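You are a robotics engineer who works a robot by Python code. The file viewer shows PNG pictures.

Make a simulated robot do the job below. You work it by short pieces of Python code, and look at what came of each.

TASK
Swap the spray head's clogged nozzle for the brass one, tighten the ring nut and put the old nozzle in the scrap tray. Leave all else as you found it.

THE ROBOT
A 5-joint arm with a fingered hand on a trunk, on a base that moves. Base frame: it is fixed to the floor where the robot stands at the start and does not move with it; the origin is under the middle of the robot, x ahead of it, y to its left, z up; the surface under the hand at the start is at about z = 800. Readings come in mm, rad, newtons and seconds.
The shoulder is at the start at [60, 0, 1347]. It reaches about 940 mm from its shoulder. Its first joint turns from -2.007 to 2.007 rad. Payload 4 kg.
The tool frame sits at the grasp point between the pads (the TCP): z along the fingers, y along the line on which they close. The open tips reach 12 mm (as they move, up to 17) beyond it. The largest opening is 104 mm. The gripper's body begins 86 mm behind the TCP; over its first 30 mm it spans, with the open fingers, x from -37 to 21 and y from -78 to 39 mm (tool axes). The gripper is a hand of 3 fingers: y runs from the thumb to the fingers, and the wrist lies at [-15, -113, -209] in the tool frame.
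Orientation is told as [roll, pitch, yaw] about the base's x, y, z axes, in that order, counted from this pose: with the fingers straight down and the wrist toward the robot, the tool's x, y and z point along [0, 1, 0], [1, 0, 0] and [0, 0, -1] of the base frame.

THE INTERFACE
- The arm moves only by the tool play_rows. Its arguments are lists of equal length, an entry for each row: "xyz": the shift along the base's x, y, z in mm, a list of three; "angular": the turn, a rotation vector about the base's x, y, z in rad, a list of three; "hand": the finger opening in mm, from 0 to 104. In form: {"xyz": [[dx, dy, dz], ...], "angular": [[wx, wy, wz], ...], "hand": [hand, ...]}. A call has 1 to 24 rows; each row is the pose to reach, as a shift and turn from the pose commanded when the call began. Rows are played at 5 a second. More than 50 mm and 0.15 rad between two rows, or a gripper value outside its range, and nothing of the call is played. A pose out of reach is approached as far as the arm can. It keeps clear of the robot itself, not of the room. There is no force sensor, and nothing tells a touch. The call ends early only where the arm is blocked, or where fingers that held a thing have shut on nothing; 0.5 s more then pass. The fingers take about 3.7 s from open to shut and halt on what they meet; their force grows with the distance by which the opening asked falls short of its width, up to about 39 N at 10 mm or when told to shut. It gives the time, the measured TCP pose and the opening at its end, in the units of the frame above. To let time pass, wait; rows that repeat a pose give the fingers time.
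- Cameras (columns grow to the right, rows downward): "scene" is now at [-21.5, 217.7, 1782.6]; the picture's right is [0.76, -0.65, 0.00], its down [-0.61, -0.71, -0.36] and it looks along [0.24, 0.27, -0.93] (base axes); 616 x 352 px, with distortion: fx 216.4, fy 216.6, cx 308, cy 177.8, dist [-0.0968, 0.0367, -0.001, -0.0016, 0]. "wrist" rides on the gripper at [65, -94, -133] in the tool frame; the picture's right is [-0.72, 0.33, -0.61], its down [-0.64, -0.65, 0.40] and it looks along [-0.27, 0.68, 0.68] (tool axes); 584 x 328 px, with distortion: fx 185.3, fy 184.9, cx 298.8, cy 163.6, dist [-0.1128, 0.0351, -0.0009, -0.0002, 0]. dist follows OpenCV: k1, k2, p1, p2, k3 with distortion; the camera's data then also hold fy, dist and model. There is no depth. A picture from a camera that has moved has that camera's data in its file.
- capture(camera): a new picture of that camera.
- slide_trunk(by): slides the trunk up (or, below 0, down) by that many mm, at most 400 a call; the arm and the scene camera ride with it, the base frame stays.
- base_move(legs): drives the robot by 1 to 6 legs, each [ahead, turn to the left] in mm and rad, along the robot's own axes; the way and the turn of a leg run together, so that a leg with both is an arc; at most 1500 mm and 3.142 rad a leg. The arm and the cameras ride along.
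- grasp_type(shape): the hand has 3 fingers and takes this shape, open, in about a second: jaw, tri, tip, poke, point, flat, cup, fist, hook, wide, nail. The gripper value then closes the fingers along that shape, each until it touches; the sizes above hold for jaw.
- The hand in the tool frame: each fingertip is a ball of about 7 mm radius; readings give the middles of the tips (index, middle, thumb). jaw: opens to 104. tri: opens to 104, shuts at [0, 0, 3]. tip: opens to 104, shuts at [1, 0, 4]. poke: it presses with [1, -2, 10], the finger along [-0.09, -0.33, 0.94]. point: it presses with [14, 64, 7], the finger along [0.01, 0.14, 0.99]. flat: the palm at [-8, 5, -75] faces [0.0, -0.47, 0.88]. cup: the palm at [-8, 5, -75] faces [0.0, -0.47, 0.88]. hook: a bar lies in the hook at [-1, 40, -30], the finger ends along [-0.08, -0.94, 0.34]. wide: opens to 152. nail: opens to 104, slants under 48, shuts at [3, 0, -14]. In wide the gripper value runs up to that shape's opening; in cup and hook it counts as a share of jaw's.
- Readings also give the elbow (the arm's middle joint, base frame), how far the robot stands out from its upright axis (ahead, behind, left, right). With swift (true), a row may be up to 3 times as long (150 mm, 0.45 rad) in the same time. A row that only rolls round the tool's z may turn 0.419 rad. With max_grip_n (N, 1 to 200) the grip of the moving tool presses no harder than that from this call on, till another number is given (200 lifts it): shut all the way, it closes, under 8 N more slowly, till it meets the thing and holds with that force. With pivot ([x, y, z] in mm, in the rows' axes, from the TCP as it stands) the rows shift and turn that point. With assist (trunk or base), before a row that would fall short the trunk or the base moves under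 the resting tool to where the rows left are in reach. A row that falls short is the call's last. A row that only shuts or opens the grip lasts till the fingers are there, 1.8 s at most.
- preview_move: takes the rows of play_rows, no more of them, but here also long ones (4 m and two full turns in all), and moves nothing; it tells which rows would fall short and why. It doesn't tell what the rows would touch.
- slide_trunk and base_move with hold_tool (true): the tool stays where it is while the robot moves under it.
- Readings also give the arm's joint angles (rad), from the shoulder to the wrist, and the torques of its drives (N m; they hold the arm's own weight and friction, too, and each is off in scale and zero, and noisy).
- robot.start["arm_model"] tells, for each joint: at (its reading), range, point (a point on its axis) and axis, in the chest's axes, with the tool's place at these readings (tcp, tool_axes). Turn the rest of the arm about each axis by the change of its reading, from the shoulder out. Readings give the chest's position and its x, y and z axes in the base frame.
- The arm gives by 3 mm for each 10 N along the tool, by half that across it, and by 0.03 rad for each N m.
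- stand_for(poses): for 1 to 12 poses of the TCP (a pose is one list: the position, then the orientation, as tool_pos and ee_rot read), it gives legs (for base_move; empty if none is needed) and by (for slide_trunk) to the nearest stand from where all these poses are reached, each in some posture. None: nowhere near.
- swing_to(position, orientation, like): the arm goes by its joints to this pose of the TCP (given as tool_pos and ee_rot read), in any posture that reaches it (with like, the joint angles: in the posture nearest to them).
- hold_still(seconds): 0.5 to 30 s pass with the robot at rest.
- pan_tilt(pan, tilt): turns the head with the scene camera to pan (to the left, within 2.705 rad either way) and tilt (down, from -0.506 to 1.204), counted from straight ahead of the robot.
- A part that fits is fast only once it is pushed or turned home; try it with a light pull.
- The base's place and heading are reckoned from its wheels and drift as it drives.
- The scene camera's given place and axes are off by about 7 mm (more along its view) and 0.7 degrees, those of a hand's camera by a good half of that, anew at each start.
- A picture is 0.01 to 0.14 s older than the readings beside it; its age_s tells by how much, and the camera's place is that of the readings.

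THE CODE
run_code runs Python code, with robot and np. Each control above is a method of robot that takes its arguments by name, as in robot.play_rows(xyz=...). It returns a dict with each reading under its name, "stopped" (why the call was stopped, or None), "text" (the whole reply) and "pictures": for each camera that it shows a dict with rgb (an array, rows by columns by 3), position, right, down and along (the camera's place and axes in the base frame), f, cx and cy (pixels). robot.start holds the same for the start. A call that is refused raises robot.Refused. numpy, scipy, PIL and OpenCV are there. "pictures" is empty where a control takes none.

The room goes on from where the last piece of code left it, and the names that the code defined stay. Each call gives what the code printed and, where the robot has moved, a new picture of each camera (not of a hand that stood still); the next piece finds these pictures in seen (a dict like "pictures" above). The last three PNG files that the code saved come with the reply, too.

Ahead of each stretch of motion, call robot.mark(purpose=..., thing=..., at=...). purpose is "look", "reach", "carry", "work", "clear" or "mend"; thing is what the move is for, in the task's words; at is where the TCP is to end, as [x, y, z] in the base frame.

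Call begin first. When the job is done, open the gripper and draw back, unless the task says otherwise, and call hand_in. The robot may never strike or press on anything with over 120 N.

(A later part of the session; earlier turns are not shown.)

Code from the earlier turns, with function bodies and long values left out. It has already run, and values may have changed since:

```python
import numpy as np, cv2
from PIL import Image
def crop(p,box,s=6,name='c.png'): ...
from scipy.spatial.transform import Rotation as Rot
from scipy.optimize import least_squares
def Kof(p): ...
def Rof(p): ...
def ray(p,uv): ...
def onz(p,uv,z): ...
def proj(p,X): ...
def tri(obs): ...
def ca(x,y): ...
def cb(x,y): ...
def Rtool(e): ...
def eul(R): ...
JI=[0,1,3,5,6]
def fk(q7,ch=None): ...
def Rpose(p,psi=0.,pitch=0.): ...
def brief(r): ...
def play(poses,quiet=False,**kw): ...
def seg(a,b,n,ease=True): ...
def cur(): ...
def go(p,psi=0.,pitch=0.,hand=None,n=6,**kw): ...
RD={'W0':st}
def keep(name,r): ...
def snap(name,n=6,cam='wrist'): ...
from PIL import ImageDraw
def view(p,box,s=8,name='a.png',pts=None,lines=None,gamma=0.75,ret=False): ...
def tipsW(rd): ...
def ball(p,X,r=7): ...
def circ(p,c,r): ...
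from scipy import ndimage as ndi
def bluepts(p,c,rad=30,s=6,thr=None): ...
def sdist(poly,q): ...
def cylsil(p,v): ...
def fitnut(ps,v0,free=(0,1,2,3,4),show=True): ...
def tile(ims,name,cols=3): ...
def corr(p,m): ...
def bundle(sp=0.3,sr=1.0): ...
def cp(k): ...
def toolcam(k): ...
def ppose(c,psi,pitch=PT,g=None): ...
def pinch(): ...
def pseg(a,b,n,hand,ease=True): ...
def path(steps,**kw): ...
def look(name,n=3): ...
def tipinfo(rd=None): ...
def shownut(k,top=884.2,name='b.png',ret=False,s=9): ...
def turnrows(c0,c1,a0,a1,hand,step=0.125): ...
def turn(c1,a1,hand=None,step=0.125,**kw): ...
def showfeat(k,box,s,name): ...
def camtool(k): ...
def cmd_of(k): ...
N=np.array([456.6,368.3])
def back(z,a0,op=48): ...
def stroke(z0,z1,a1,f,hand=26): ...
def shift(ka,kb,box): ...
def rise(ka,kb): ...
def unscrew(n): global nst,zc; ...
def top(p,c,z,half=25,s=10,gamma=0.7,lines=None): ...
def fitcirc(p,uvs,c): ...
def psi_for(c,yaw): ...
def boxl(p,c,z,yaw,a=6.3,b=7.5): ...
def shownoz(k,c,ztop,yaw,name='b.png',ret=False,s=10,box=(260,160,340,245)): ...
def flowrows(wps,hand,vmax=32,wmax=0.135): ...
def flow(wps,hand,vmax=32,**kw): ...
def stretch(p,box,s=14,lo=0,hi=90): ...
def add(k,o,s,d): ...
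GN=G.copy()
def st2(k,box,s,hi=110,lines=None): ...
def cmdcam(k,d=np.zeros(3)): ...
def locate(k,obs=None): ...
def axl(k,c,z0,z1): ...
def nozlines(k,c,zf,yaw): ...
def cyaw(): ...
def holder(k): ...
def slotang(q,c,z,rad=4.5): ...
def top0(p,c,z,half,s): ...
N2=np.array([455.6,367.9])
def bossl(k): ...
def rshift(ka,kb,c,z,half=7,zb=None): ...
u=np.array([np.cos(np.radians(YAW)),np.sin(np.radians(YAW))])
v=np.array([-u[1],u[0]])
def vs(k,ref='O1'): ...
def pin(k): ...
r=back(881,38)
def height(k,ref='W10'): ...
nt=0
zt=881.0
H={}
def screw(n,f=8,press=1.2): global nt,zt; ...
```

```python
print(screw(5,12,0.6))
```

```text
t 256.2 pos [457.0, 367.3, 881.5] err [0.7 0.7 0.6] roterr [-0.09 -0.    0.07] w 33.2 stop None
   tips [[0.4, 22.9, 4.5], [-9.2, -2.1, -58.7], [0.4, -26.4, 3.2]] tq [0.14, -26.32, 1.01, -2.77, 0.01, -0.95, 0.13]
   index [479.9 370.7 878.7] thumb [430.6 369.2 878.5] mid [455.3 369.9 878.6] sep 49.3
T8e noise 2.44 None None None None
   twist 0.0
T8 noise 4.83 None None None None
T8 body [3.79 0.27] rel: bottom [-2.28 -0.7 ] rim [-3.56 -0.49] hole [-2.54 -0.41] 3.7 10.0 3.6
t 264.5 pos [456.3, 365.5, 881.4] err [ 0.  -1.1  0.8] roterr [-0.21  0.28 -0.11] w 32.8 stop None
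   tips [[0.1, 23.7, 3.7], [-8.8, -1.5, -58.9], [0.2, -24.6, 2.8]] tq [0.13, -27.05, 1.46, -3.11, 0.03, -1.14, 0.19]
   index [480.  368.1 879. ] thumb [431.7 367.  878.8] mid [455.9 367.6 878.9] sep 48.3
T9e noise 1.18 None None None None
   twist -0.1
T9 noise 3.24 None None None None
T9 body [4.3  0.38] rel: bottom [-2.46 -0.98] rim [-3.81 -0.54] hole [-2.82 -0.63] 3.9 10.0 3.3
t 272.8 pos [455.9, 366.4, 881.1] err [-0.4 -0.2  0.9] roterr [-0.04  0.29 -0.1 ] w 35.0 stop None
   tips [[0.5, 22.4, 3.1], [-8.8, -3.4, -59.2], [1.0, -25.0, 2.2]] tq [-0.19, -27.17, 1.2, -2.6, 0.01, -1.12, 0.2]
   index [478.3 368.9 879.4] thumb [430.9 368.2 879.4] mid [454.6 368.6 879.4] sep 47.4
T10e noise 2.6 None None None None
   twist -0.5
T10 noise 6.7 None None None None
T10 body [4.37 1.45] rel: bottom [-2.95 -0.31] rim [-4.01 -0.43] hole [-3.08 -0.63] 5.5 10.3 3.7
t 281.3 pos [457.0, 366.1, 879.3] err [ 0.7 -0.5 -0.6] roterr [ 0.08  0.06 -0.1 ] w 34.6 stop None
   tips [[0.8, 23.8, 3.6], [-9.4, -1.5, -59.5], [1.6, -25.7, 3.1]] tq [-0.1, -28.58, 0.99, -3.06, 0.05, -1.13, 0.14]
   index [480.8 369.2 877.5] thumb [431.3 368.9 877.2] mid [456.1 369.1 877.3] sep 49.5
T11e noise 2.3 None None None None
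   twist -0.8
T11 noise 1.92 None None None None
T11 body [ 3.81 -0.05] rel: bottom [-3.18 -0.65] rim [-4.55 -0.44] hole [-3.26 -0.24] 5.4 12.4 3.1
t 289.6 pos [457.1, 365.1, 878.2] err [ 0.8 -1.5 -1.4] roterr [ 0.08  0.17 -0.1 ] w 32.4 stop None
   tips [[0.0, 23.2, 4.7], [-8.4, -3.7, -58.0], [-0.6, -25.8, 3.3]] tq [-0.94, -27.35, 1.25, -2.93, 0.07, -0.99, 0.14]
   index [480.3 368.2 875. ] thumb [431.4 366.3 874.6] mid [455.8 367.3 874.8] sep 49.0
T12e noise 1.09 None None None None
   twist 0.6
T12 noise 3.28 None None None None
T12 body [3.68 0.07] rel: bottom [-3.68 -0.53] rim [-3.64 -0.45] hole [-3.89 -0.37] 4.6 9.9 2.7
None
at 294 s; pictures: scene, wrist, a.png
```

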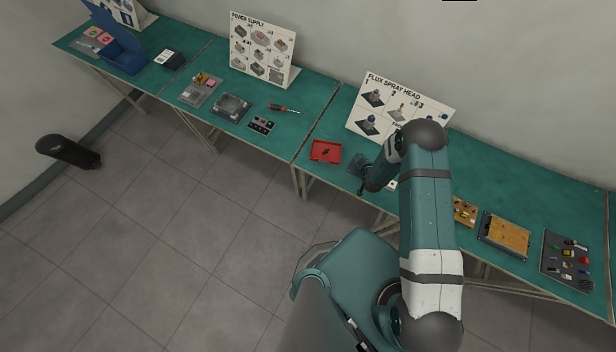

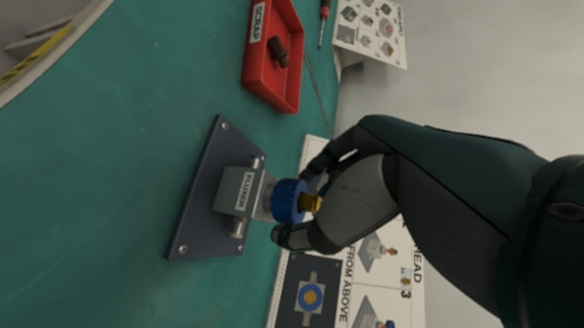

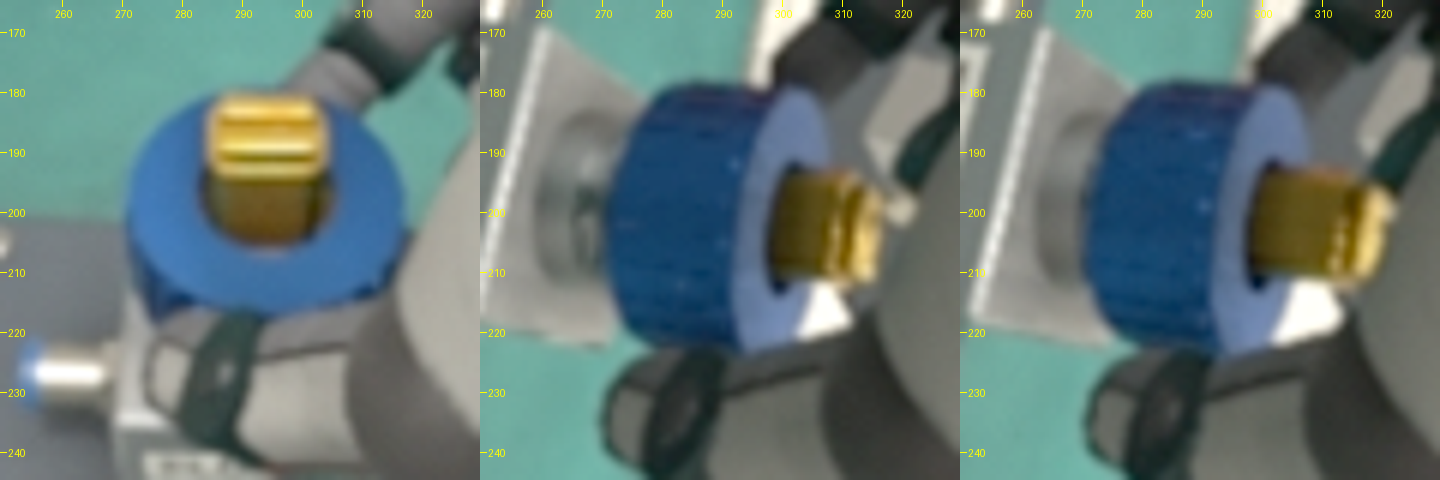

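```python
zt=877.0
print(screw(1,25,0.4));height('T13','W10')
```

```text
t 297.9 pos [455.4, 365.7, 879.5] err [-0.9 -0.9  0.1] roterr [-0.16  0.51 -0.05] w 32.6 stop None
   tips [[4.8, 22.4, 3.4], [-9.1, -2.4, -58.5], [-1.2, -24.3, 3.2]] tq [-2.42, -27.5, 1.2, -2.59, 0.03, -1.12, 0.16]
   index [477.7 371.9 880. ] thumb [431.1 366.4 875.8] mid [454.4 369.1 877.9] sep 47.1
T13e noise 4.58 None None None None
   twist 6.0
T13 noise 2.21 None None None None
T13 body [4.9  0.63] rel: bottom [-3.7  -0.81] rim [-5.48 -0.35] hole [-4.03 -0.45] 4.2 12.1 1.8
None
T13 body [1.77 0.33] rel: bottom [ 0.05 -0.69] rim [-2.79  0.06] hole [-0.38 -0.74] 3.0 8.7 6.2
at 302 s; pictures: scene, wrist, a.png
```

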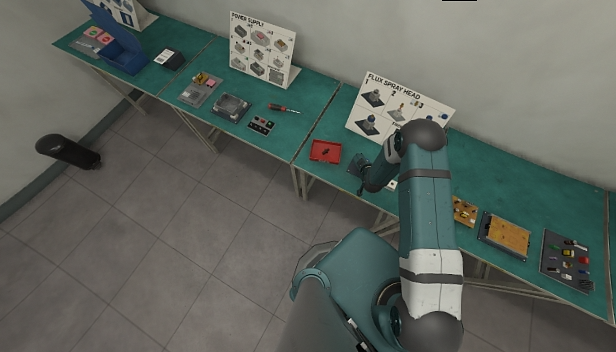

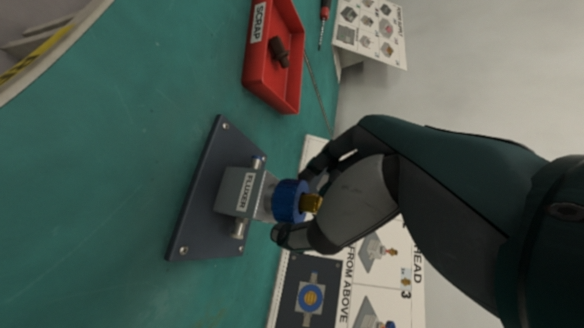

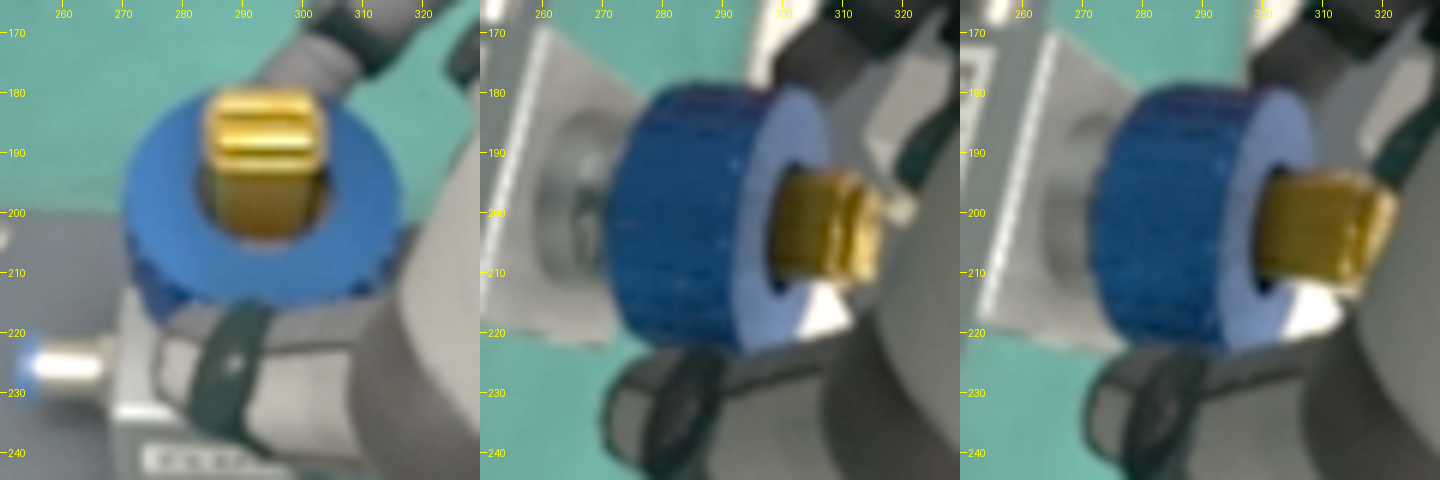

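```python
def basetq(keys): return np.mean([np.array(RD[k]['joint torques'])[JI] for k in keys],0)
def jac(rd):
    q=np.array(rd['joint angles']);p0,R0_=fk(q);J=[]
    for i in JI:
        q2=q.copy();q2[i]+=1e-4;p,R=fk(q2);J.append(np.r_[(p+R@GN-p0-R0_@GN)/1e-4/1000,Rot.from_matrix(R@R0_.T).as_rotvec()/1e-4])
    return np.array(J),R0_
BQ={-38:basetq([f'U{i}a' for i in range(4,16)]),38:basetq([f'T{i}' for i in range(0,14)]),0:basetq(['F0','G3','G4']),-21:basetq(['O0','O2','O3','B14','B9','B10'])}
xs=sorted(BQ);PF=np.polyfit(xs,[BQ[x] for x in xs],2,w=[3,2,1.5,3])
def wrench(rd,psi):
    J,R=jac(rd);t=np.array(rd['joint torques'])[JI]-np.polyval(PF,psi);sg=np.array([.35,.6,.4,.08,.06])
    A=np.c_[J[:,:3],J[:,5],J[:,3:]@R[:,1],J[:,3:]@np.cross(R[:,1],[0,0,1.])]
    x=np.linalg.lstsq(np.vstack([A/sg[:,None],np.diag([.1,.1,.1,.5,1/.08,1/.08])]),np.r_[t/sg,np.zeros(6)],rcond=None)[0];return x.round(2)
for k,a in [('W4',-33),('W5',0),('W6',33),('W8',38),('U5',38),('U9',38),('T5e',-38),('T9e',-38),('T11e',-38),('T12e',-38),('T13e',-38)]:print(k,wrench(RD[k],a))
zt=876.8
r=stroke(zt,zt-0.2,0,20);look('T14m',2);w=wrench(r,0);print('F,Mz',w)
if w[3]>-0.35 and not r['stopped']:
    r=turn([*N,zt-0.4],-20);look('T14n',2);w=wrench(r,-20);print('F,Mz',w)
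if w[3]>-0.35 and not r['stopped']:
    r=turn([*N,zt-0.4],-38);look('T14e',2);w=wrench(r,-38);print('F,Mz',w)
```

```text
W4 [ 0.37 -0.87  2.95 -0.02 -0.02 -0.04]
W5 [ 1.15 -3.54  3.98  0.25 -0.    0.  ]
W6 [ 1.26  2.13 -2.04  0.03  0.   -0.  ]
W8 [ 1.24  1.07 -0.26  0.13  0.02 -0.03]
U5 [ 1.45  2.21 -0.73  0.08  0.02 -0.02]
U9 [ 3.28  2.42 -1.91  0.21  0.03 -0.04]
T5e [ 1.13  1.11 -0.24 -0.14 -0.03 -0.04]
T9e [ 2.59  2.31  0.04 -0.08 -0.03 -0.04]
T11e [ 2.21  2.24  0.91  0.03 -0.06 -0.07]
T12e [ 1.34  3.61 -0.36  0.01 -0.04 -0.06]
T13e [-1.34  4.71  1.5   0.06 -0.04 -0.05]
t 305.0 pos [456.2, 368.3, 879.4] err [ 0.1 -0.6 -0.7] roterr [ 0.18  0.23 -0.15] w 33.0 stop None
   tips [[0.6, 21.9, 4.1], [-9.0, -1.9, -59.2], [-1.3, -26.1, 2.3]] tq [-0.9, -25.7, 1.29, -2.82, 0.02, -0.7, 0.24]
   index [472.4 383.2 875.8] thumb [437.4 350.2 876.5] mid [454.9 366.7 876.1] sep 48.1
T14m noise 3.54 None None None None
F,Mz [-0.45  1.64 -0.7  -0.12  0.    0.01]
t 306.3 pos [458.0, 366.2, 879.5] err [ 1.5 -1.7 -0.3] roterr [-0.06  0.04  0.09] w 31.6 stop None
   tips [[0.6, 21.9, 4.1], [-9.0, -1.9, -59.2], [-1.3, -25.5, 3.2]] tq [0.71, -27.14, 1.15, -3.37, 0.03, -0.75, 0.18]
T14n noise 1.45 None None None None
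F,Mz [ 1.31 -0.52  1.13 -0.15 -0.02 -0.06]
t 307.4 pos [457.2, 366.5, 878.5] err [ 0.9 -0.1 -0.7] roterr [0.02 0.   0.01] w 31.6 stop None
   tips [[0.6, 21.9, 4.1], [-9.0, -1.9, -59.2], [-1.8, -24.8, 2.1]] tq [-2.28, -26.35, 0.78, -1.72, 0.0, -0.85, 0.23]
T14e noise 1.23 None None None None
F,Mz [-2.54  3.7   1.23 -0.12 -0.03 -0.04]
at 307 s; pictures: scene, wrist
```

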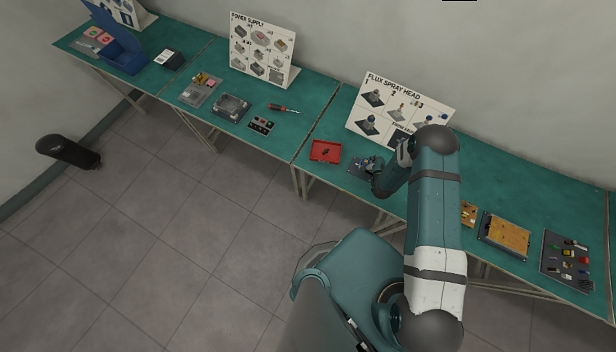

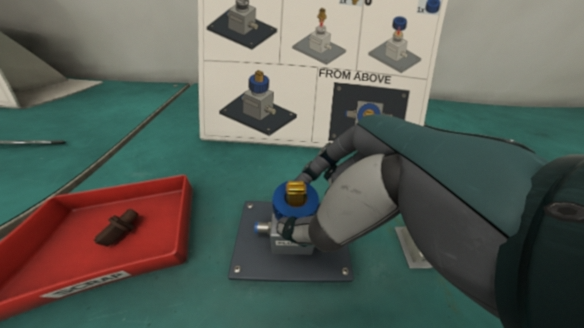

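```python
def tighten(tag,f=25,lim=-0.45,stops=(15,-5,-22,-38)):
    r=back(zt,38);look(tag,3);height(tag,'T0');height(tag,'W8')
    for i,a in enumerate(stops):
        r=stroke(zt,zt-0.1,a,f) if i==0 else turn([*N,zt-0.2],a,step=0.11)
        look(f'{tag}_{a}',3);w=wrench(r,a);print('   psi',a,'F,Mz',w,'twist',round(r['fingertips'][0][0]-r['fingertips'][2][0],1))
        if w[3]<lim or r['stopped'] or r['width']<29:break
zt=876.5
tighten('T14',22)
```

```text
T14 noise 7.14 None None None None
T14 body [4.94 0.65] rel: bottom [-4.   -1.08] rim [-5.7 -0.5] hole [-4.36 -0.54] 4.6 12.8 3.3
T14 body [0.78 0.23] rel: bottom [-0.28 -0.47] rim [-0.88  0.1 ] hole [-0.41 -0.29] 3.0 4.9 5.9
t 313.8 pos [454.4, 369.8, 879.7] err [-1.1  0.4 -0.1] roterr [ 0.14 -0.1   0.36] w 30.8 stop None
   tips [[1.5, 20.7, 4.5], [-9.5, -2.0, -59.3], [-3.5, -25.9, 3.6]] tq [-0.66, -26.02, 1.56, -2.65, 0.08, -0.64, 0.35]
   index [465.  387.7 875.6] thumb [444.3 345.7 876.2] mid [454.6 366.7 875.9] sep 46.9
T14_15 noise 4.48 None None None None
   psi 15 F,Mz [-0.91  0.94  0.42 -0.26  0.   -0.  ] twist 5.0
t 315.3 pos [454.7, 370.1, 880.0] err [-1.6  1.4  0.2] roterr [-0.02 -0.09  0.4 ] w 30.8 stop None
   tips [[-0.8, 21.4, 3.7], [-9.5, -2.0, -59.3], [-3.1, -26.2, 2.6]] tq [-0.53, -24.26, 0.91, -1.37, 0.02, -0.45, 0.44]
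T14_-5 noise 1.11 None None None None
   psi -5 F,Mz [-1.53  0.51 -1.06 -0.43  0.01  0.06] twist 2.3
t 316.6 pos [455.2, 374.7, 880.2] err [-1.3  7.   0.6] roterr [ 0.18 -0.24  0.44] w 30.4 stop None
   tips [[1.2, 20.6, 4.4], [-9.5, -2.0, -59.3], [9.0, -22.5, 1.7]] tq [8.76, -19.97, 1.02, 1.76, -0.03, 0.38, -0.42]
T14_-22 noise 1.45 None None None None
   psi -22 F,Mz [  6.61 -15.71  -2.25  -0.15   0.04   0.1 ] twist -7.8
t 317.9 pos [457.1, 376.1, 879.9] err [0.8 9.5 0.8] roterr [ 0.03 -0.57  0.64] w 28.3 stop None
   tips [[1.9, 18.1, 4.3], [-9.5, -2.0, -59.3], [6.1, -21.6, 2.1]] tq [9.96, -16.23, 0.92, 6.34, 0.03, 0.69, -0.44]
T14_-38 noise 1.11 None None None None
   psi -38 F,Mz [ -1.08 -25.95   5.61   0.01   0.06   0.09] twist -4.2
at 318 s; pictures: scene, wrist
```

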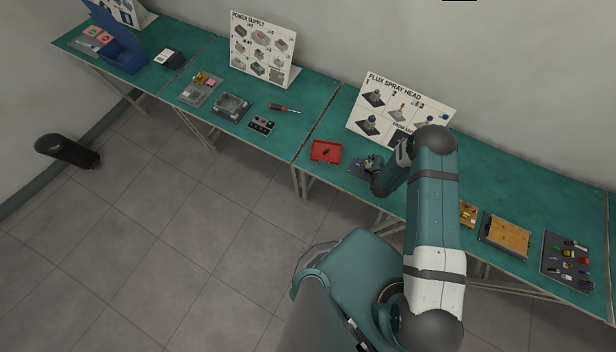

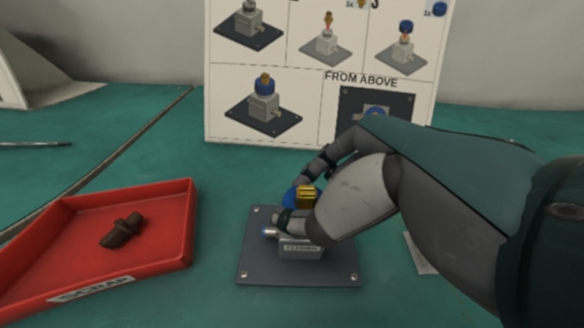

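```python
robot.mark(purpose='mend',thing='ring nut',at=[456.6,368.3,880])
r=back(876.8,18,50);brief(r);tipinfo();look('T15',6);print(wrench(r,18))
tile([st2(k,(255,165,330,240),7,hi=150) for k in ['T14','T14_15','T14_-5','T14_-22','T14_-38','T15']],'a.png')
```

```text
t 321.4 pos [456.4, 370.5, 881.3] err [1.1 1.1 1.1] roterr [-0.05 -0.08 -0.18] w 49.9 stop None
   tips [[0.0, 31.8, 4.2], [-9.2, -4.0, -47.1], [-0.3, -32.9, 3.0]] tq [0.24, -25.83, 1.04, -2.76, 0.03, -0.48, 0.09]
   index [472.9 397.8 878. ] thumb [441.3 341.3 877.7] mid [457.1 369.6 877.8] sep 64.7
T15 noise 4.12 None None None None
[ 0.61 -0.48 -0.52 -0.02  0.01 -0.03]
at 321 s; pictures: scene, wrist, a.png
```

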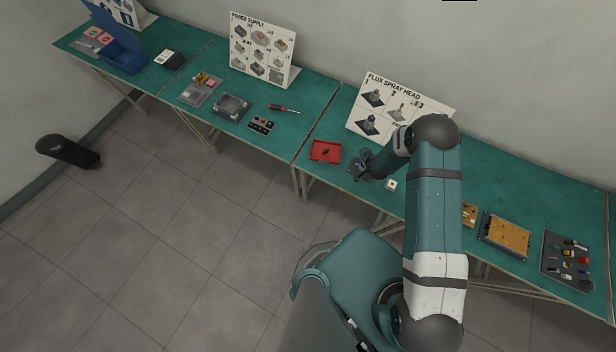

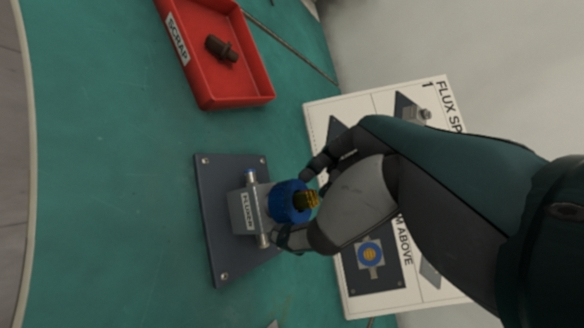

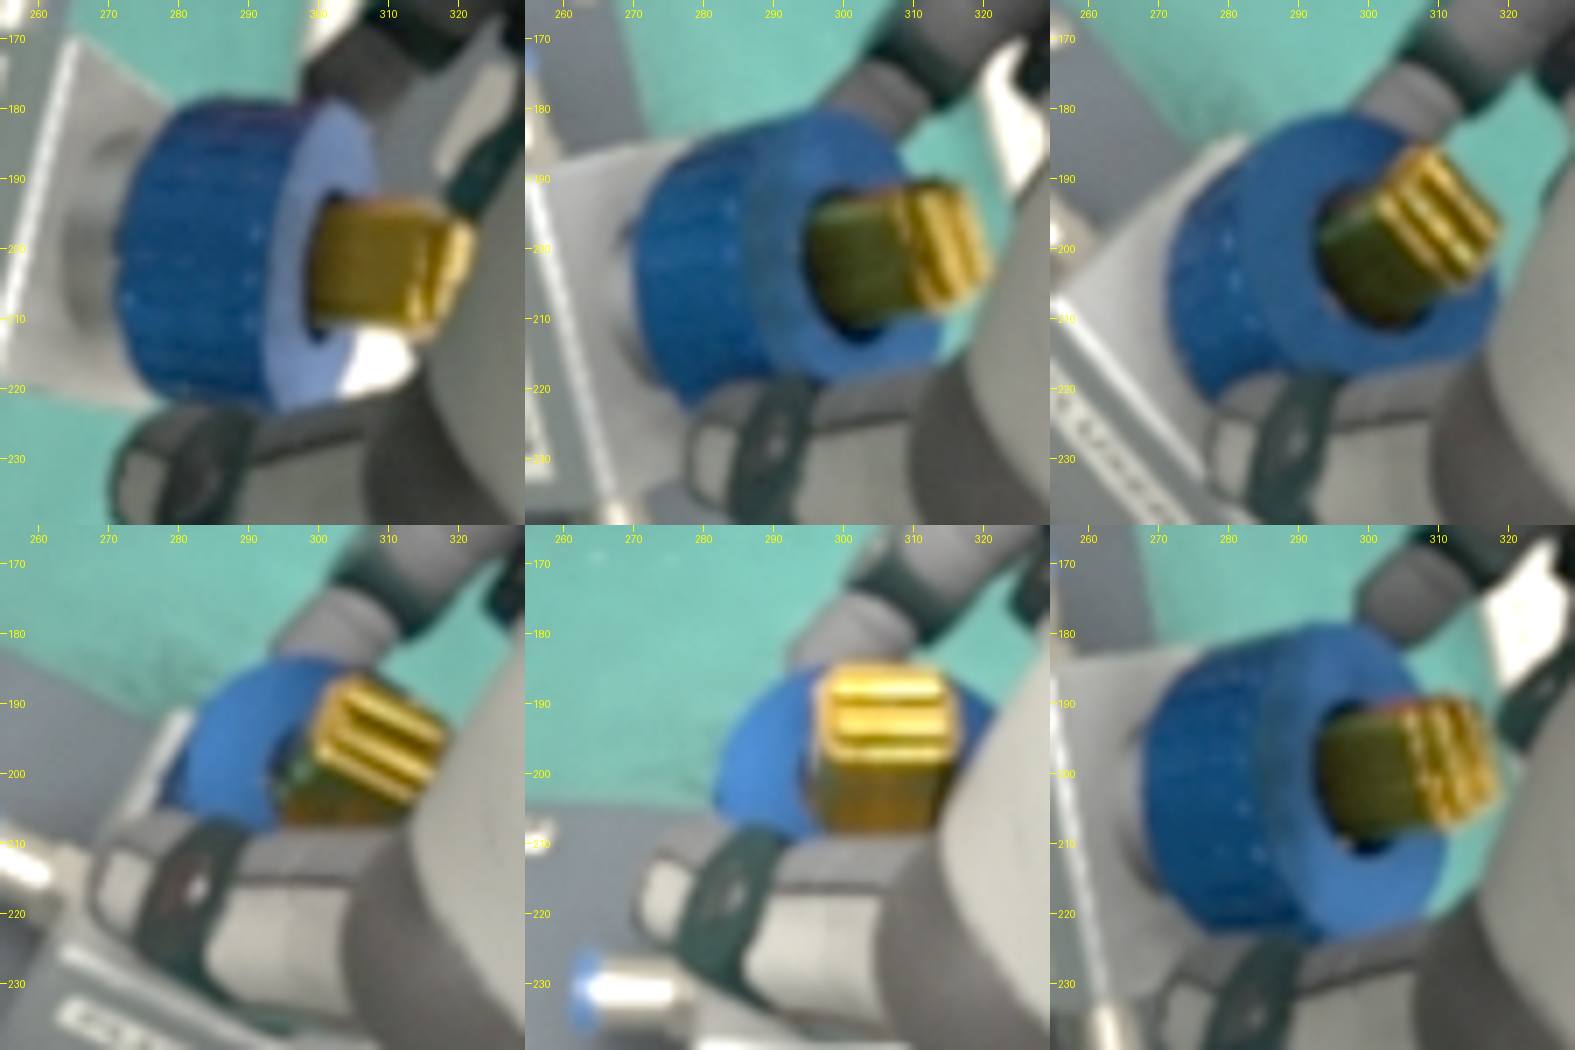

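```python
def nutc(k,zt_=885.3):
    q=cmdcam(k);c=np.array([*N,877]);pts=bluepts(q,c);pts=pts[pts[:,1]<212]
    f=lambda x:sdist(cylsil(q,[c[0]+x[0],c[1]+x[1],zt_,18.5,19.5]),pts)
    s=least_squares(lambda x:np.r_[f(x),x*0.3],[0.01,0.01],loss='soft_l1',f_scale=0.3);return N+s.x
def strip(k):
    q=cmdcam(k);c=nutc(k);A=np.radians(np.arange(130,250,0.25));Z=np.arange(888,864,-0.125);AA,ZZ=np.meshgrid(A,Z)
    uv=proj(q,np.c_[c[0]+19.3*np.cos(AA.ravel()),c[1]+19.3*np.sin(AA.ravel()),ZZ.ravel()]).reshape(*AA.shape,2).astype(np.float32)
    return cv2.remap(q['rgb'].astype(np.float32).sum(2),uv[...,0],uv[...,1],cv2.INTER_CUBIC)
def strips(ks,name='a.png'):
    ims=[]
    for k in ks:
        a=strip(k);a=a-ndi.gaussian_filter1d(a,40,axis=1);im=Image.fromarray(np.clip(128+a*9,0,255).astype(np.uint8)).resize((960,192)).convert('RGB');d=ImageDraw.Draw(im);d.text((5,100),k,fill='yellow')
        for g in range(130,250,10):d.line([((g-130)*8,0),((g-130)*8,8)],fill='red');d.text(((g-130)*8,10),str(g),fill='red')
        ims.append(im)
    tile(ims,name,1)
look('T15',12)
strips(['T12','T13','T14','T14_15','T14_-5','T15'])
```

```text
T15 noise 4.68 None None None None
at 321 s; pictures: a.png
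```

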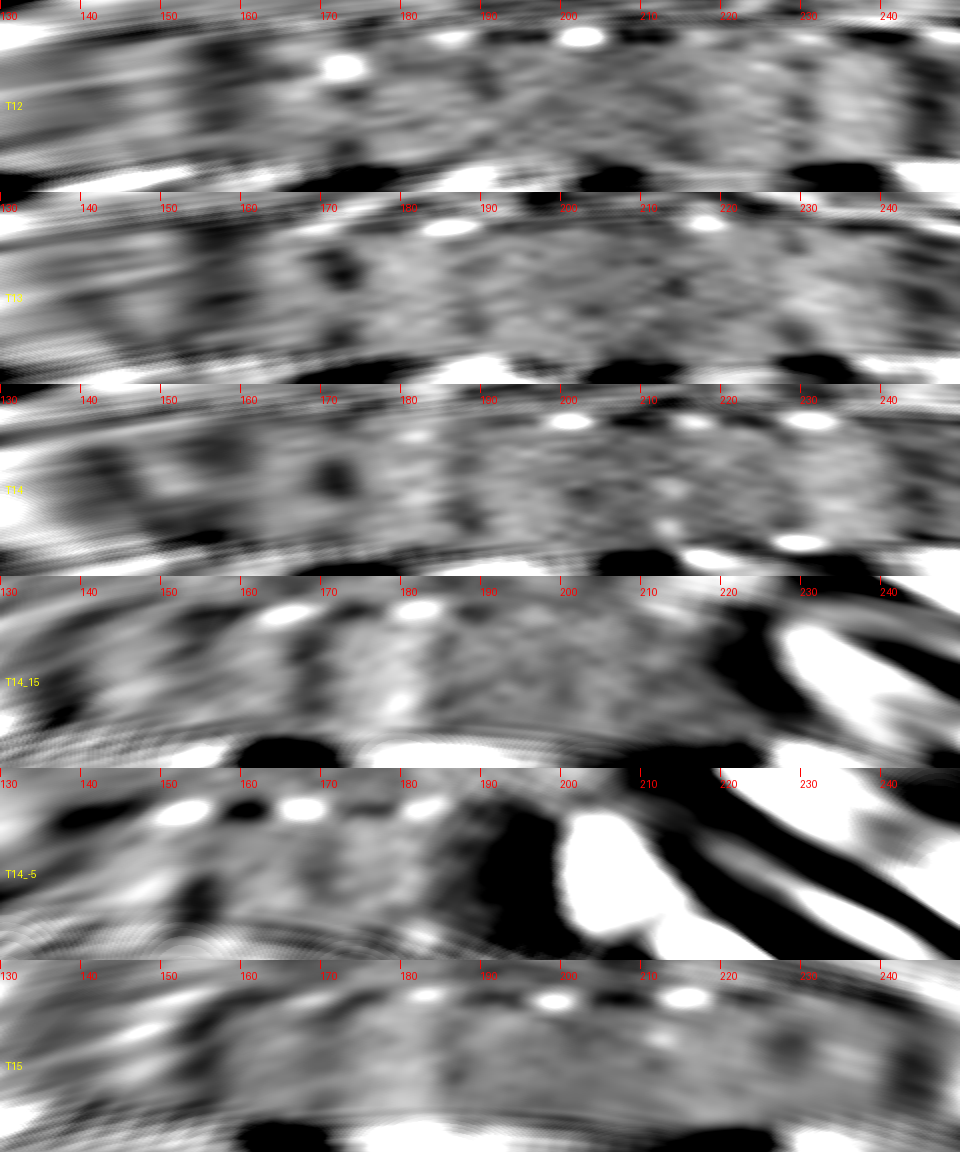

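```python
strips([f'T{i}' for i in range(6,13)])
```

```text
at 321 s; pictures: a.png
```

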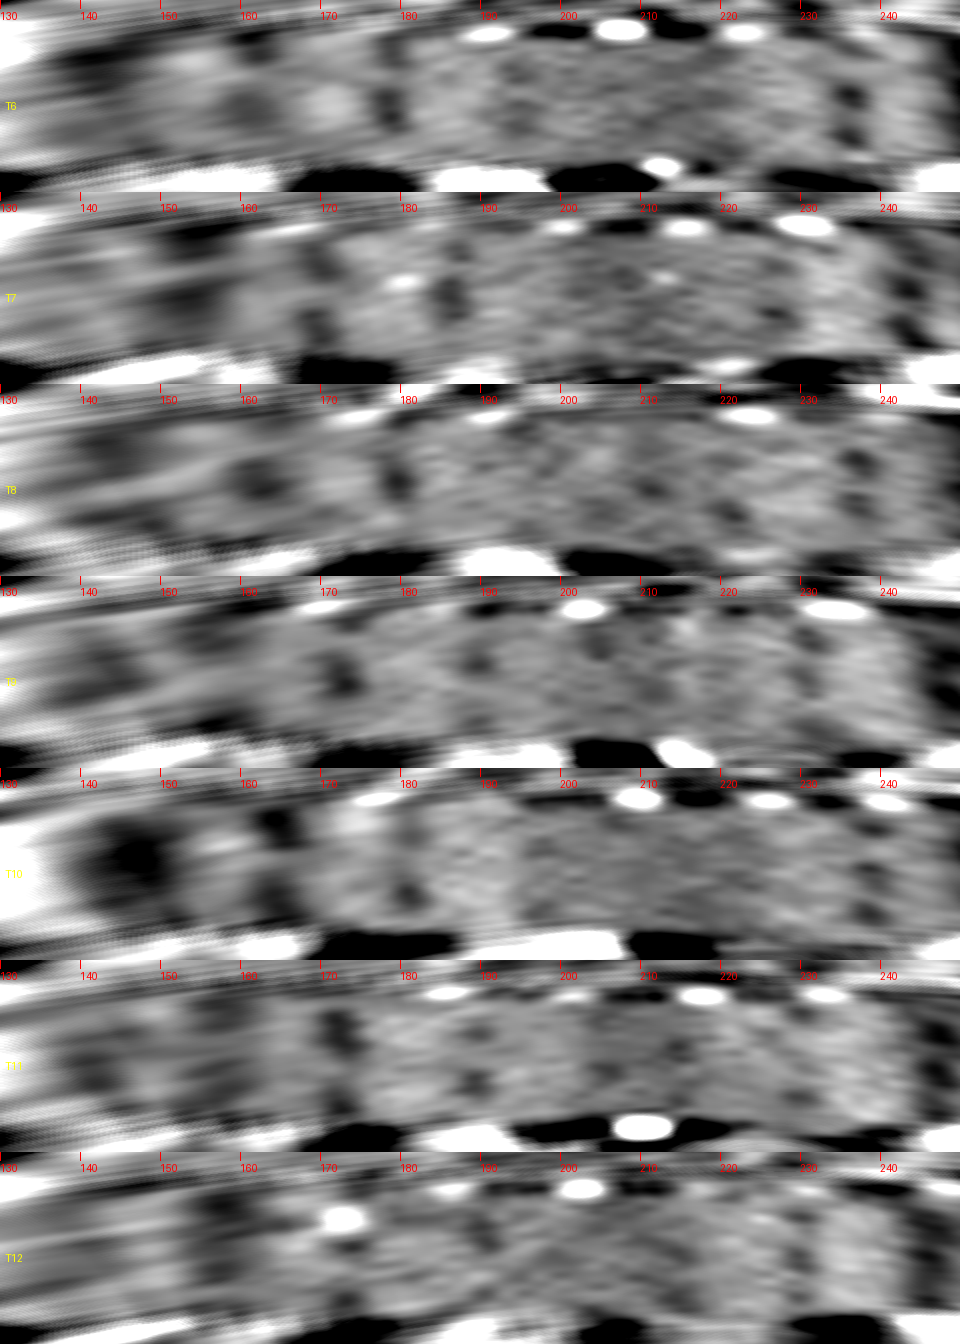

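```python
robot.mark(purpose='work',thing='ring nut',at=[456.6,368.3,880])
NT=N+[0.2,-0.5];ks=['T15']
q=ppose([*NT,876.3],np.radians(18))
r=play([(*q,50),(*q,22)],max_grip_n=34);look('T15_18',8);ks.append('T15_18');print('   F,Mz',wrench(r,18))
for a in (11,5,-1):
    r=turn([*NT,876.3],a,step=0.08);k=f'T15_{a}';look(k,8);ks.append(k);w=wrench(r,a)
    print('   psi',a,'F,Mz',w,'twist',round(r['fingertips'][0][0]-r['fingertips'][2][0],1))
    if w[3]<-0.75 or np.hypot(w[0],w[1])>8 or r['stopped']:break
strips(ks)
```

```text
t 323.0 pos [456.1, 369.5, 879.9] err [0.6 0.6 0.2] roterr [-0.07 -0.   -0.07] w 28.1 stop None
   tips [[-0.4, 22.2, 3.1], [-7.8, -4.3, -55.6], [1.1, -25.0, 3.0]] tq [-0.07, -27.67, 1.09, -3.08, 0.06, -0.85, 0.05]
T15_18 noise 1.24 None None None None
   F,Mz [-0.31 -0.74  3.7   0.05  0.01 -0.02]
t 324.0 pos [456.5, 369.2, 879.9] err [0.6 0.4 0.1] roterr [ 0.21 -0.39  0.15] w 28.6 stop None
   tips [[2.6, 22.2, 3.8], [-7.9, -1.9, -59.0], [-1.2, -25.2, 2.6]] tq [0.55, -25.9, 1.04, -2.44, 0.08, -0.75, 0.04]
T15_11 noise 5.86 None None None None
   psi 11 F,Mz [ 0.93 -1.04  0.65  0.   -0.01  0.03] twist 3.8
t 324.8 pos [458.9, 367.3, 880.2] err [ 2.8 -1.3  0.4] roterr [ 0.17 -0.23  0.  ] w 30.4 stop None
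   tips [[6.6, 21.1, 4.4], [-7.9, -1.9, -59.0], [-1.9, -25.6, 2.1]] tq [-4.05, -26.4, 1.34, -2.1, 0.03, -0.47, 0.34]
T15_5 noise 1.1 None None None None
   psi 5 F,Mz [-6.17  3.83  2.68  0.03  0.   -0.  ] twist 8.5
t 325.7 pos [457.0, 370.0, 880.0] err [0.6 1.6 0.2] roterr [-0.16 -0.13  0.52] w 27.4 stop None
   tips [[-1.0, 20.6, 3.6], [-7.9, -1.9, -59.0], [-4.5, -25.9, 3.1]] tq [-0.79, -25.33, 1.05, -2.03, -0.02, -0.39, 0.49]
T15_-1 noise 2.74 None None None None
   psi -1 F,Mz [-2.06  0.69  0.08 -0.44  0.    0.  ] twist 3.5
at 326 s; pictures: scene, wrist, a.png
```

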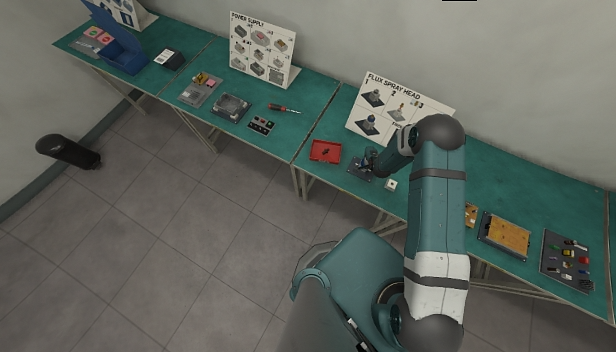

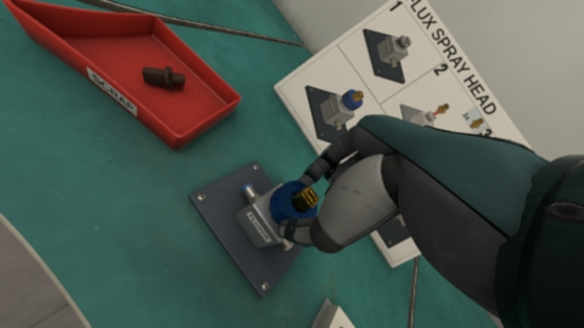

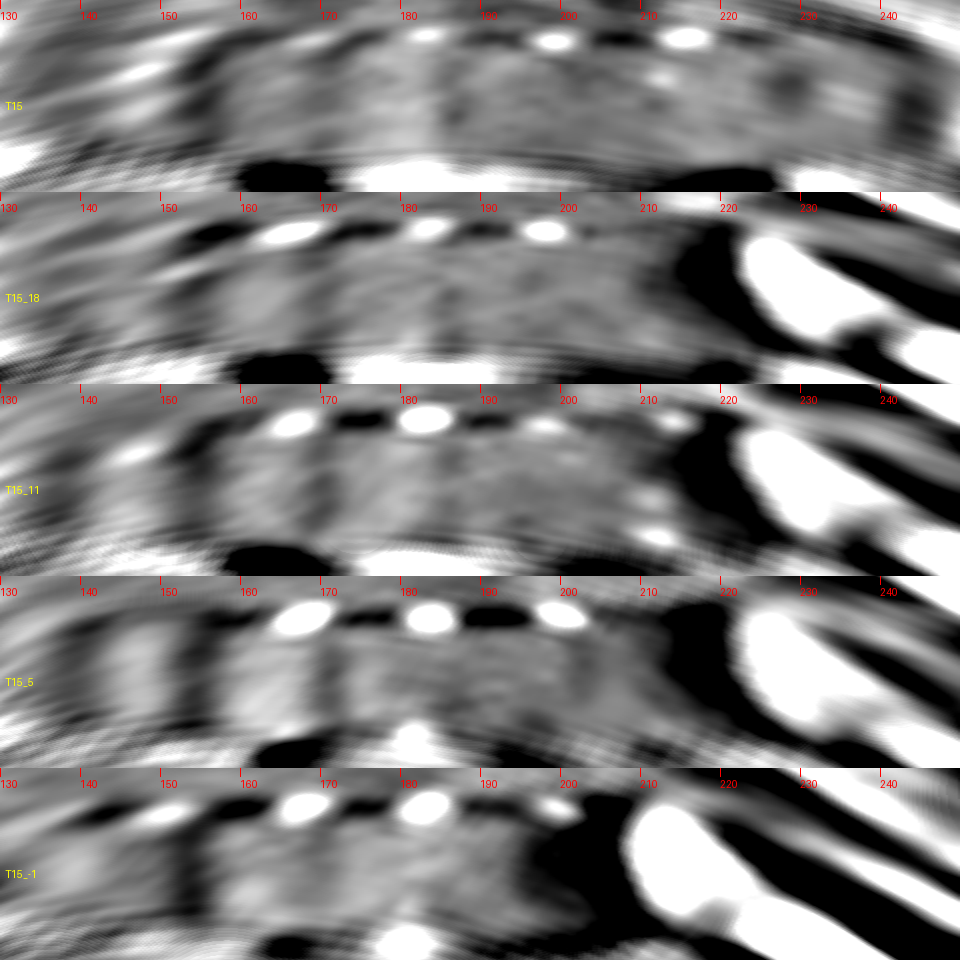

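```python
def samp(q,P):
    uv=proj(q,P.reshape(-1,3)).reshape(*P.shape[:2],2).astype(np.float32);return cv2.remap(q['rgb'].astype(np.float32),uv[...,0],uv[...,1],cv2.INTER_CUBIC)
ZN=np.arange(858,896,0.05);ZB=np.arange(828,862,0.05)
def profs(k):
    q=cmdcam(k);A,Z=np.meshgrid(np.radians(np.arange(165,225,1.)),ZN)
    n=samp(q,np.stack([N2[0]+19.3*np.cos(A),N2[1]+19.3*np.sin(A),Z],-1)).mean(1)
    T,Z=np.meshgrid(np.arange(-14,14,0.4),ZB)
    b=samp(q,np.stack([N2[0]-21*u[0]+T*v[0],N2[1]-21*u[1]+T*v[1],Z],-1)).mean(1)
    return n,b
def edge(y,Z,lo,hi,sg):
    g=sg*ndi.gaussian_filter1d(y,6,order=1);m=(Z>lo)&(Z<hi);i=np.argmax(np.where(m,g,-1e9));w=np.clip(g-0.4*g[i],0,None)*(abs(Z-Z[i])<2);return (w*Z).sum()/w.sum()
def hgt(k):
    n,b=profs(k);L=n.sum(1);bl=(n[:,2]-n[:,0])/L;Bq=b.sum(1)
    zb=edge(bl,ZN,861,876,1);zt_=edge(n[:,0],ZN,881,893,1)
    i=np.argmax(Bq*(ZB>850));w=np.clip(Bq-(Bq[i]-0.25*(Bq[i]-Bq.min())),0,None)*(abs(ZB-ZB[i])<1.2);ze=(w*ZB).sum()/w.sum()
    l0=edge(Bq,ZB,ze-22,ze-12,1);l1=edge(Bq,ZB,ze-9,ze-4,-1);ref=(l0+l1)/2
    return np.array([zb-ref,zt_-ref,(zb+zt_)/2-ref,ze-ref])
for k in ['W6','W8','W10']+[f'U{i}' for i in range(4,16)]+[f'T{i}' for i in range(0,16)]:print(k,hgt(k).round(2))
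strips(['W3','W4','W5','W6','W8','W10','U4','U5'])
```

```text
W6 [27.14 47.28 37.21 14.43]
W8 [26.78 45.31 36.04 14.29]
W10 [27.2  46.1  36.65 14.36]
U4 [27.59 46.17 36.88 14.35]
U5 [27.68 46.49 37.08 14.35]
U6 [27.95 46.8  37.37 14.36]
U7 [28.39 47.01 37.7  14.32]
U8 [29.06 47.37 38.21 14.39]
U9 [28.93 47.9  38.41 14.38]
U10 [29.31 48.1  38.71 14.45]
U11 [29.62 48.25 38.94 14.37]
U12 [29.87 48.63 39.25 14.41]
U13 [30.53 48.95 39.74 14.39]
U14 [30.26 49.33 39.79 14.44]
U15 [32.36 49.62 40.99 14.47]
T0 [30.77 49.48 40.13 14.54]
T1 [30.98 49.11 40.05 14.49]
T2 [30.34 48.57 39.46 14.39]
T3 [29.28 48.05 38.66 14.36]
T4 [29.2  47.74 38.47 14.3 ]
T5 [29.09 47.73 38.41 14.43]
T6 [29.06 47.54 38.3  14.47]
T7 [28.37 47.1  37.73 14.43]
T8 [28.12 46.63 37.38 14.31]
T9 [27.7  46.25 36.97 14.31]
T10 [27.58 46.   36.79 14.3 ]
T11 [27.54 46.04 36.79 14.4 ]
T12 [26.81 45.46 36.13 14.33]
T13 [26.46 45.16 35.81 14.35]
T14 [26.08 44.73 35.41 14.28]
T15 [27.2  45.77 36.49 15.45]
at 326 s; pictures: a.png
```

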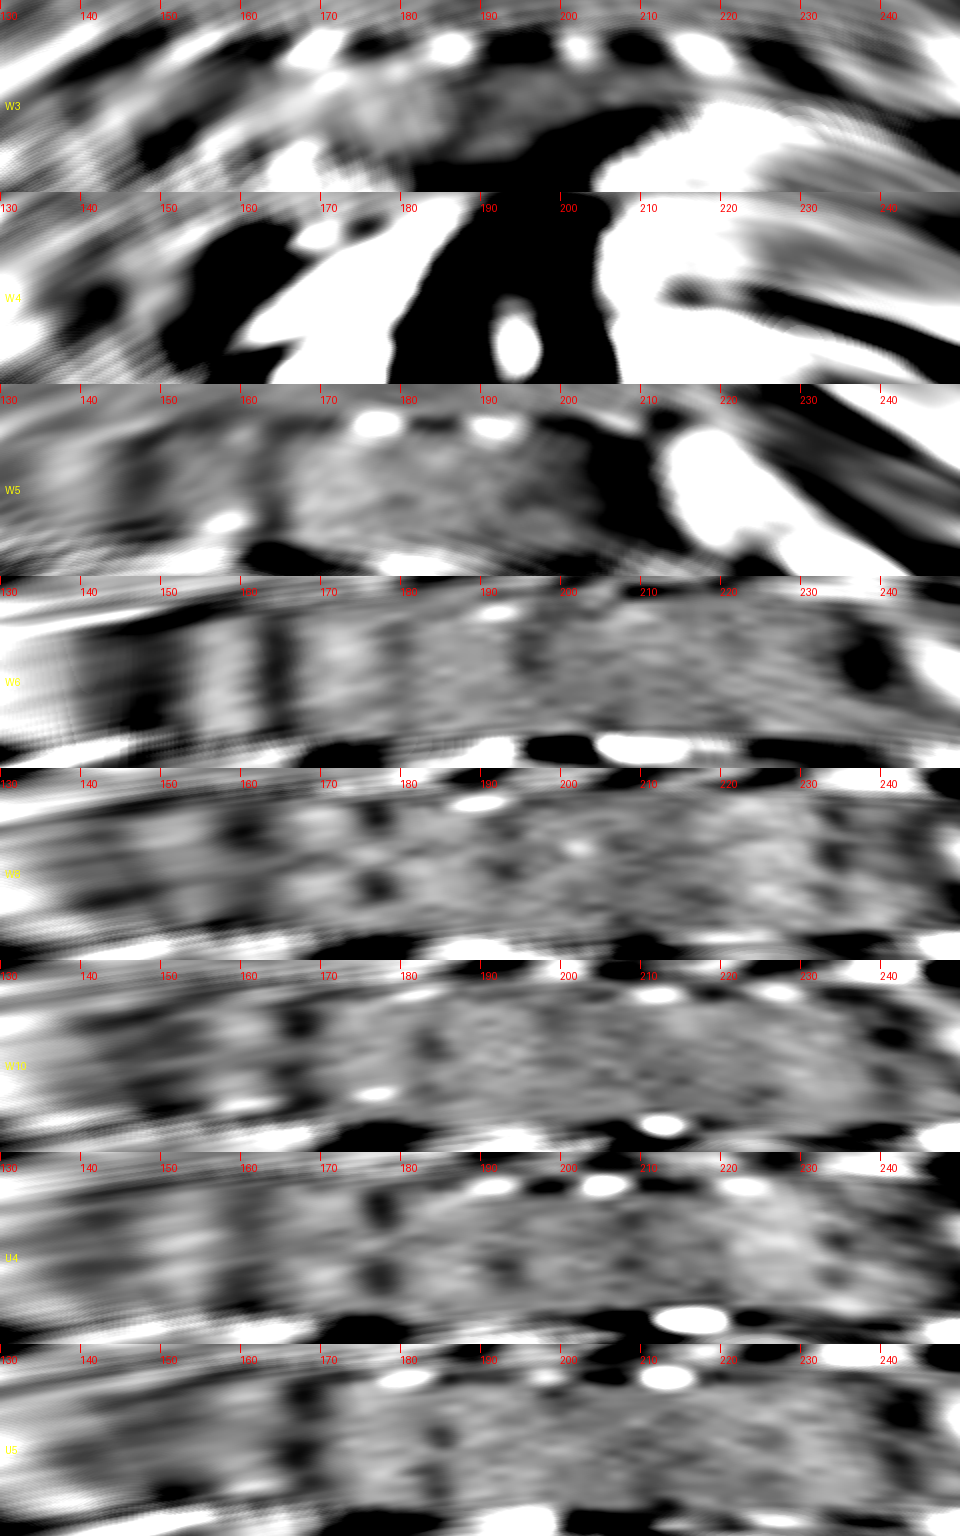

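```python
def side(k,half=26,z0=845,z1=908,s=8):
    q=cmdcam(k);T,Z=np.meshgrid(np.arange(half,-half,-1/s),np.arange(z1,z0,-1/s))
    n,b=profs(k);Bq=b.sum(1);i=np.argmax(Bq*(ZB>850));ze=ZB[i];ref=(edge(Bq,ZB,ze-22,ze-12,1)+edge(Bq,ZB,ze-9,ze-4,-1))/2
    q=cmdcam(k,np.array([0,0,842-ref]))
    a=samp(q,np.stack([N2[0]+T*v[0],N2[1]+T*v[1],Z],-1));im=Image.fromarray((255*np.clip(a/150,0,1)**0.7).astype(np.uint8));d=ImageDraw.Draw(im);d.text((5,5),k+' %.1f'%ref,fill='red')
    for z in (862,882,888):d.line([(0,(z1-z)*s),(im.width,(z1-z)*s)],fill=(255,60,255))
    return im
tile([side(k) for k in ['T9','T10','T11','T12','T13','T14','W8','W10']],'a.png',4)
```

```text
at 326 s; pictures: a.png
```

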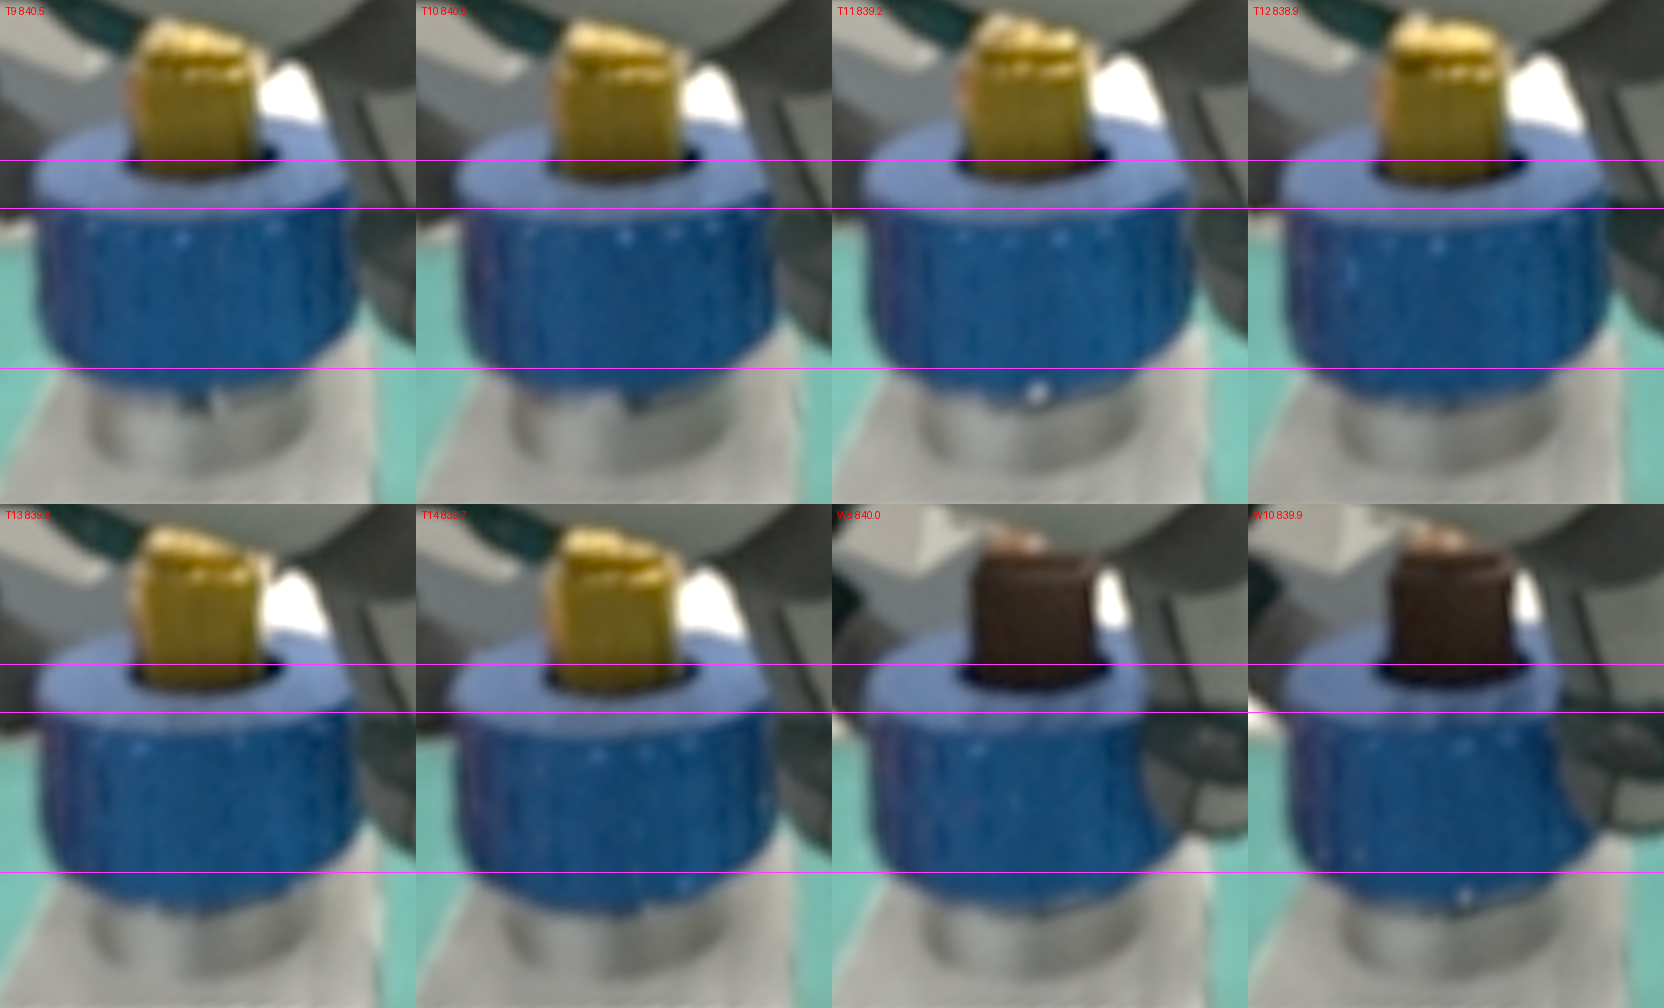

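```python
ks=['T15_-1']
for a in (-3.5,-6,-8.5):
    r=turn([*NT,876.3],a,step=0.08);k=f'T15_{a}';look(k,8);ks.append(k);w=wrench(r,a)
    print('   psi',a,'F,Mz',w,'twist',round(r['fingertips'][0][0]-r['fingertips'][2][0],1))
    if w[3]<-0.8 or np.hypot(w[0],w[1])>9 or r['stopped']:break
strips(ks)
```

```text
t 326.4 pos [456.3, 370.6, 880.2] err [-0.1  2.3  0.4] roterr [-0.08 -0.14  0.65] w 28.4 stop None
   tips [[0.0, 20.9, 3.9], [-7.9, -1.9, -59.0], [-3.2, -26.5, 2.8]] tq [-1.3, -26.1, 1.18, -1.74, -0.01, -0.54, 0.61]
T15_-3.5 noise 1.46 None None None None
   psi -3.5 F,Mz [-3.62  0.75  2.84 -0.53  0.    0.02] twist 3.2
t 327.1 pos [454.3, 368.9, 878.7] err [-2.2  0.8 -1.1] roterr [-0.14 -0.1   0.38] w 28.6 stop None
   tips [[1.8, 21.0, 4.4], [-7.9, -1.9, -59.0], [-3.4, -24.9, 3.1]] tq [-0.44, -24.95, 1.14, -2.39, 0.07, -0.51, 0.56]
T15_-6 noise 3.09 None None None None
   psi -6 F,Mz [-0.73  1.38 -1.57 -0.56  0.    0.01] twist 5.2
t 328.0 pos [459.2, 376.8, 881.6] err [2.6 8.8 1.8] roterr [ 0.3  -0.22  0.12] w 21.8 stop None
   tips [[0.7, 15.5, 2.9], [-7.9, -1.9, -59.0], [19.3, -3.7, -3.2]] tq [9.53, -17.6, 1.4, 5.51, 0.05, 1.31, -0.99]
T15_-8.5 noise 1.43 None None None None
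   psi -8.5 F,Mz [  4.41 -20.72  -2.59   0.28   0.03   0.19] twist -18.6
at 328 s; pictures: scene, wrist, a.png
```

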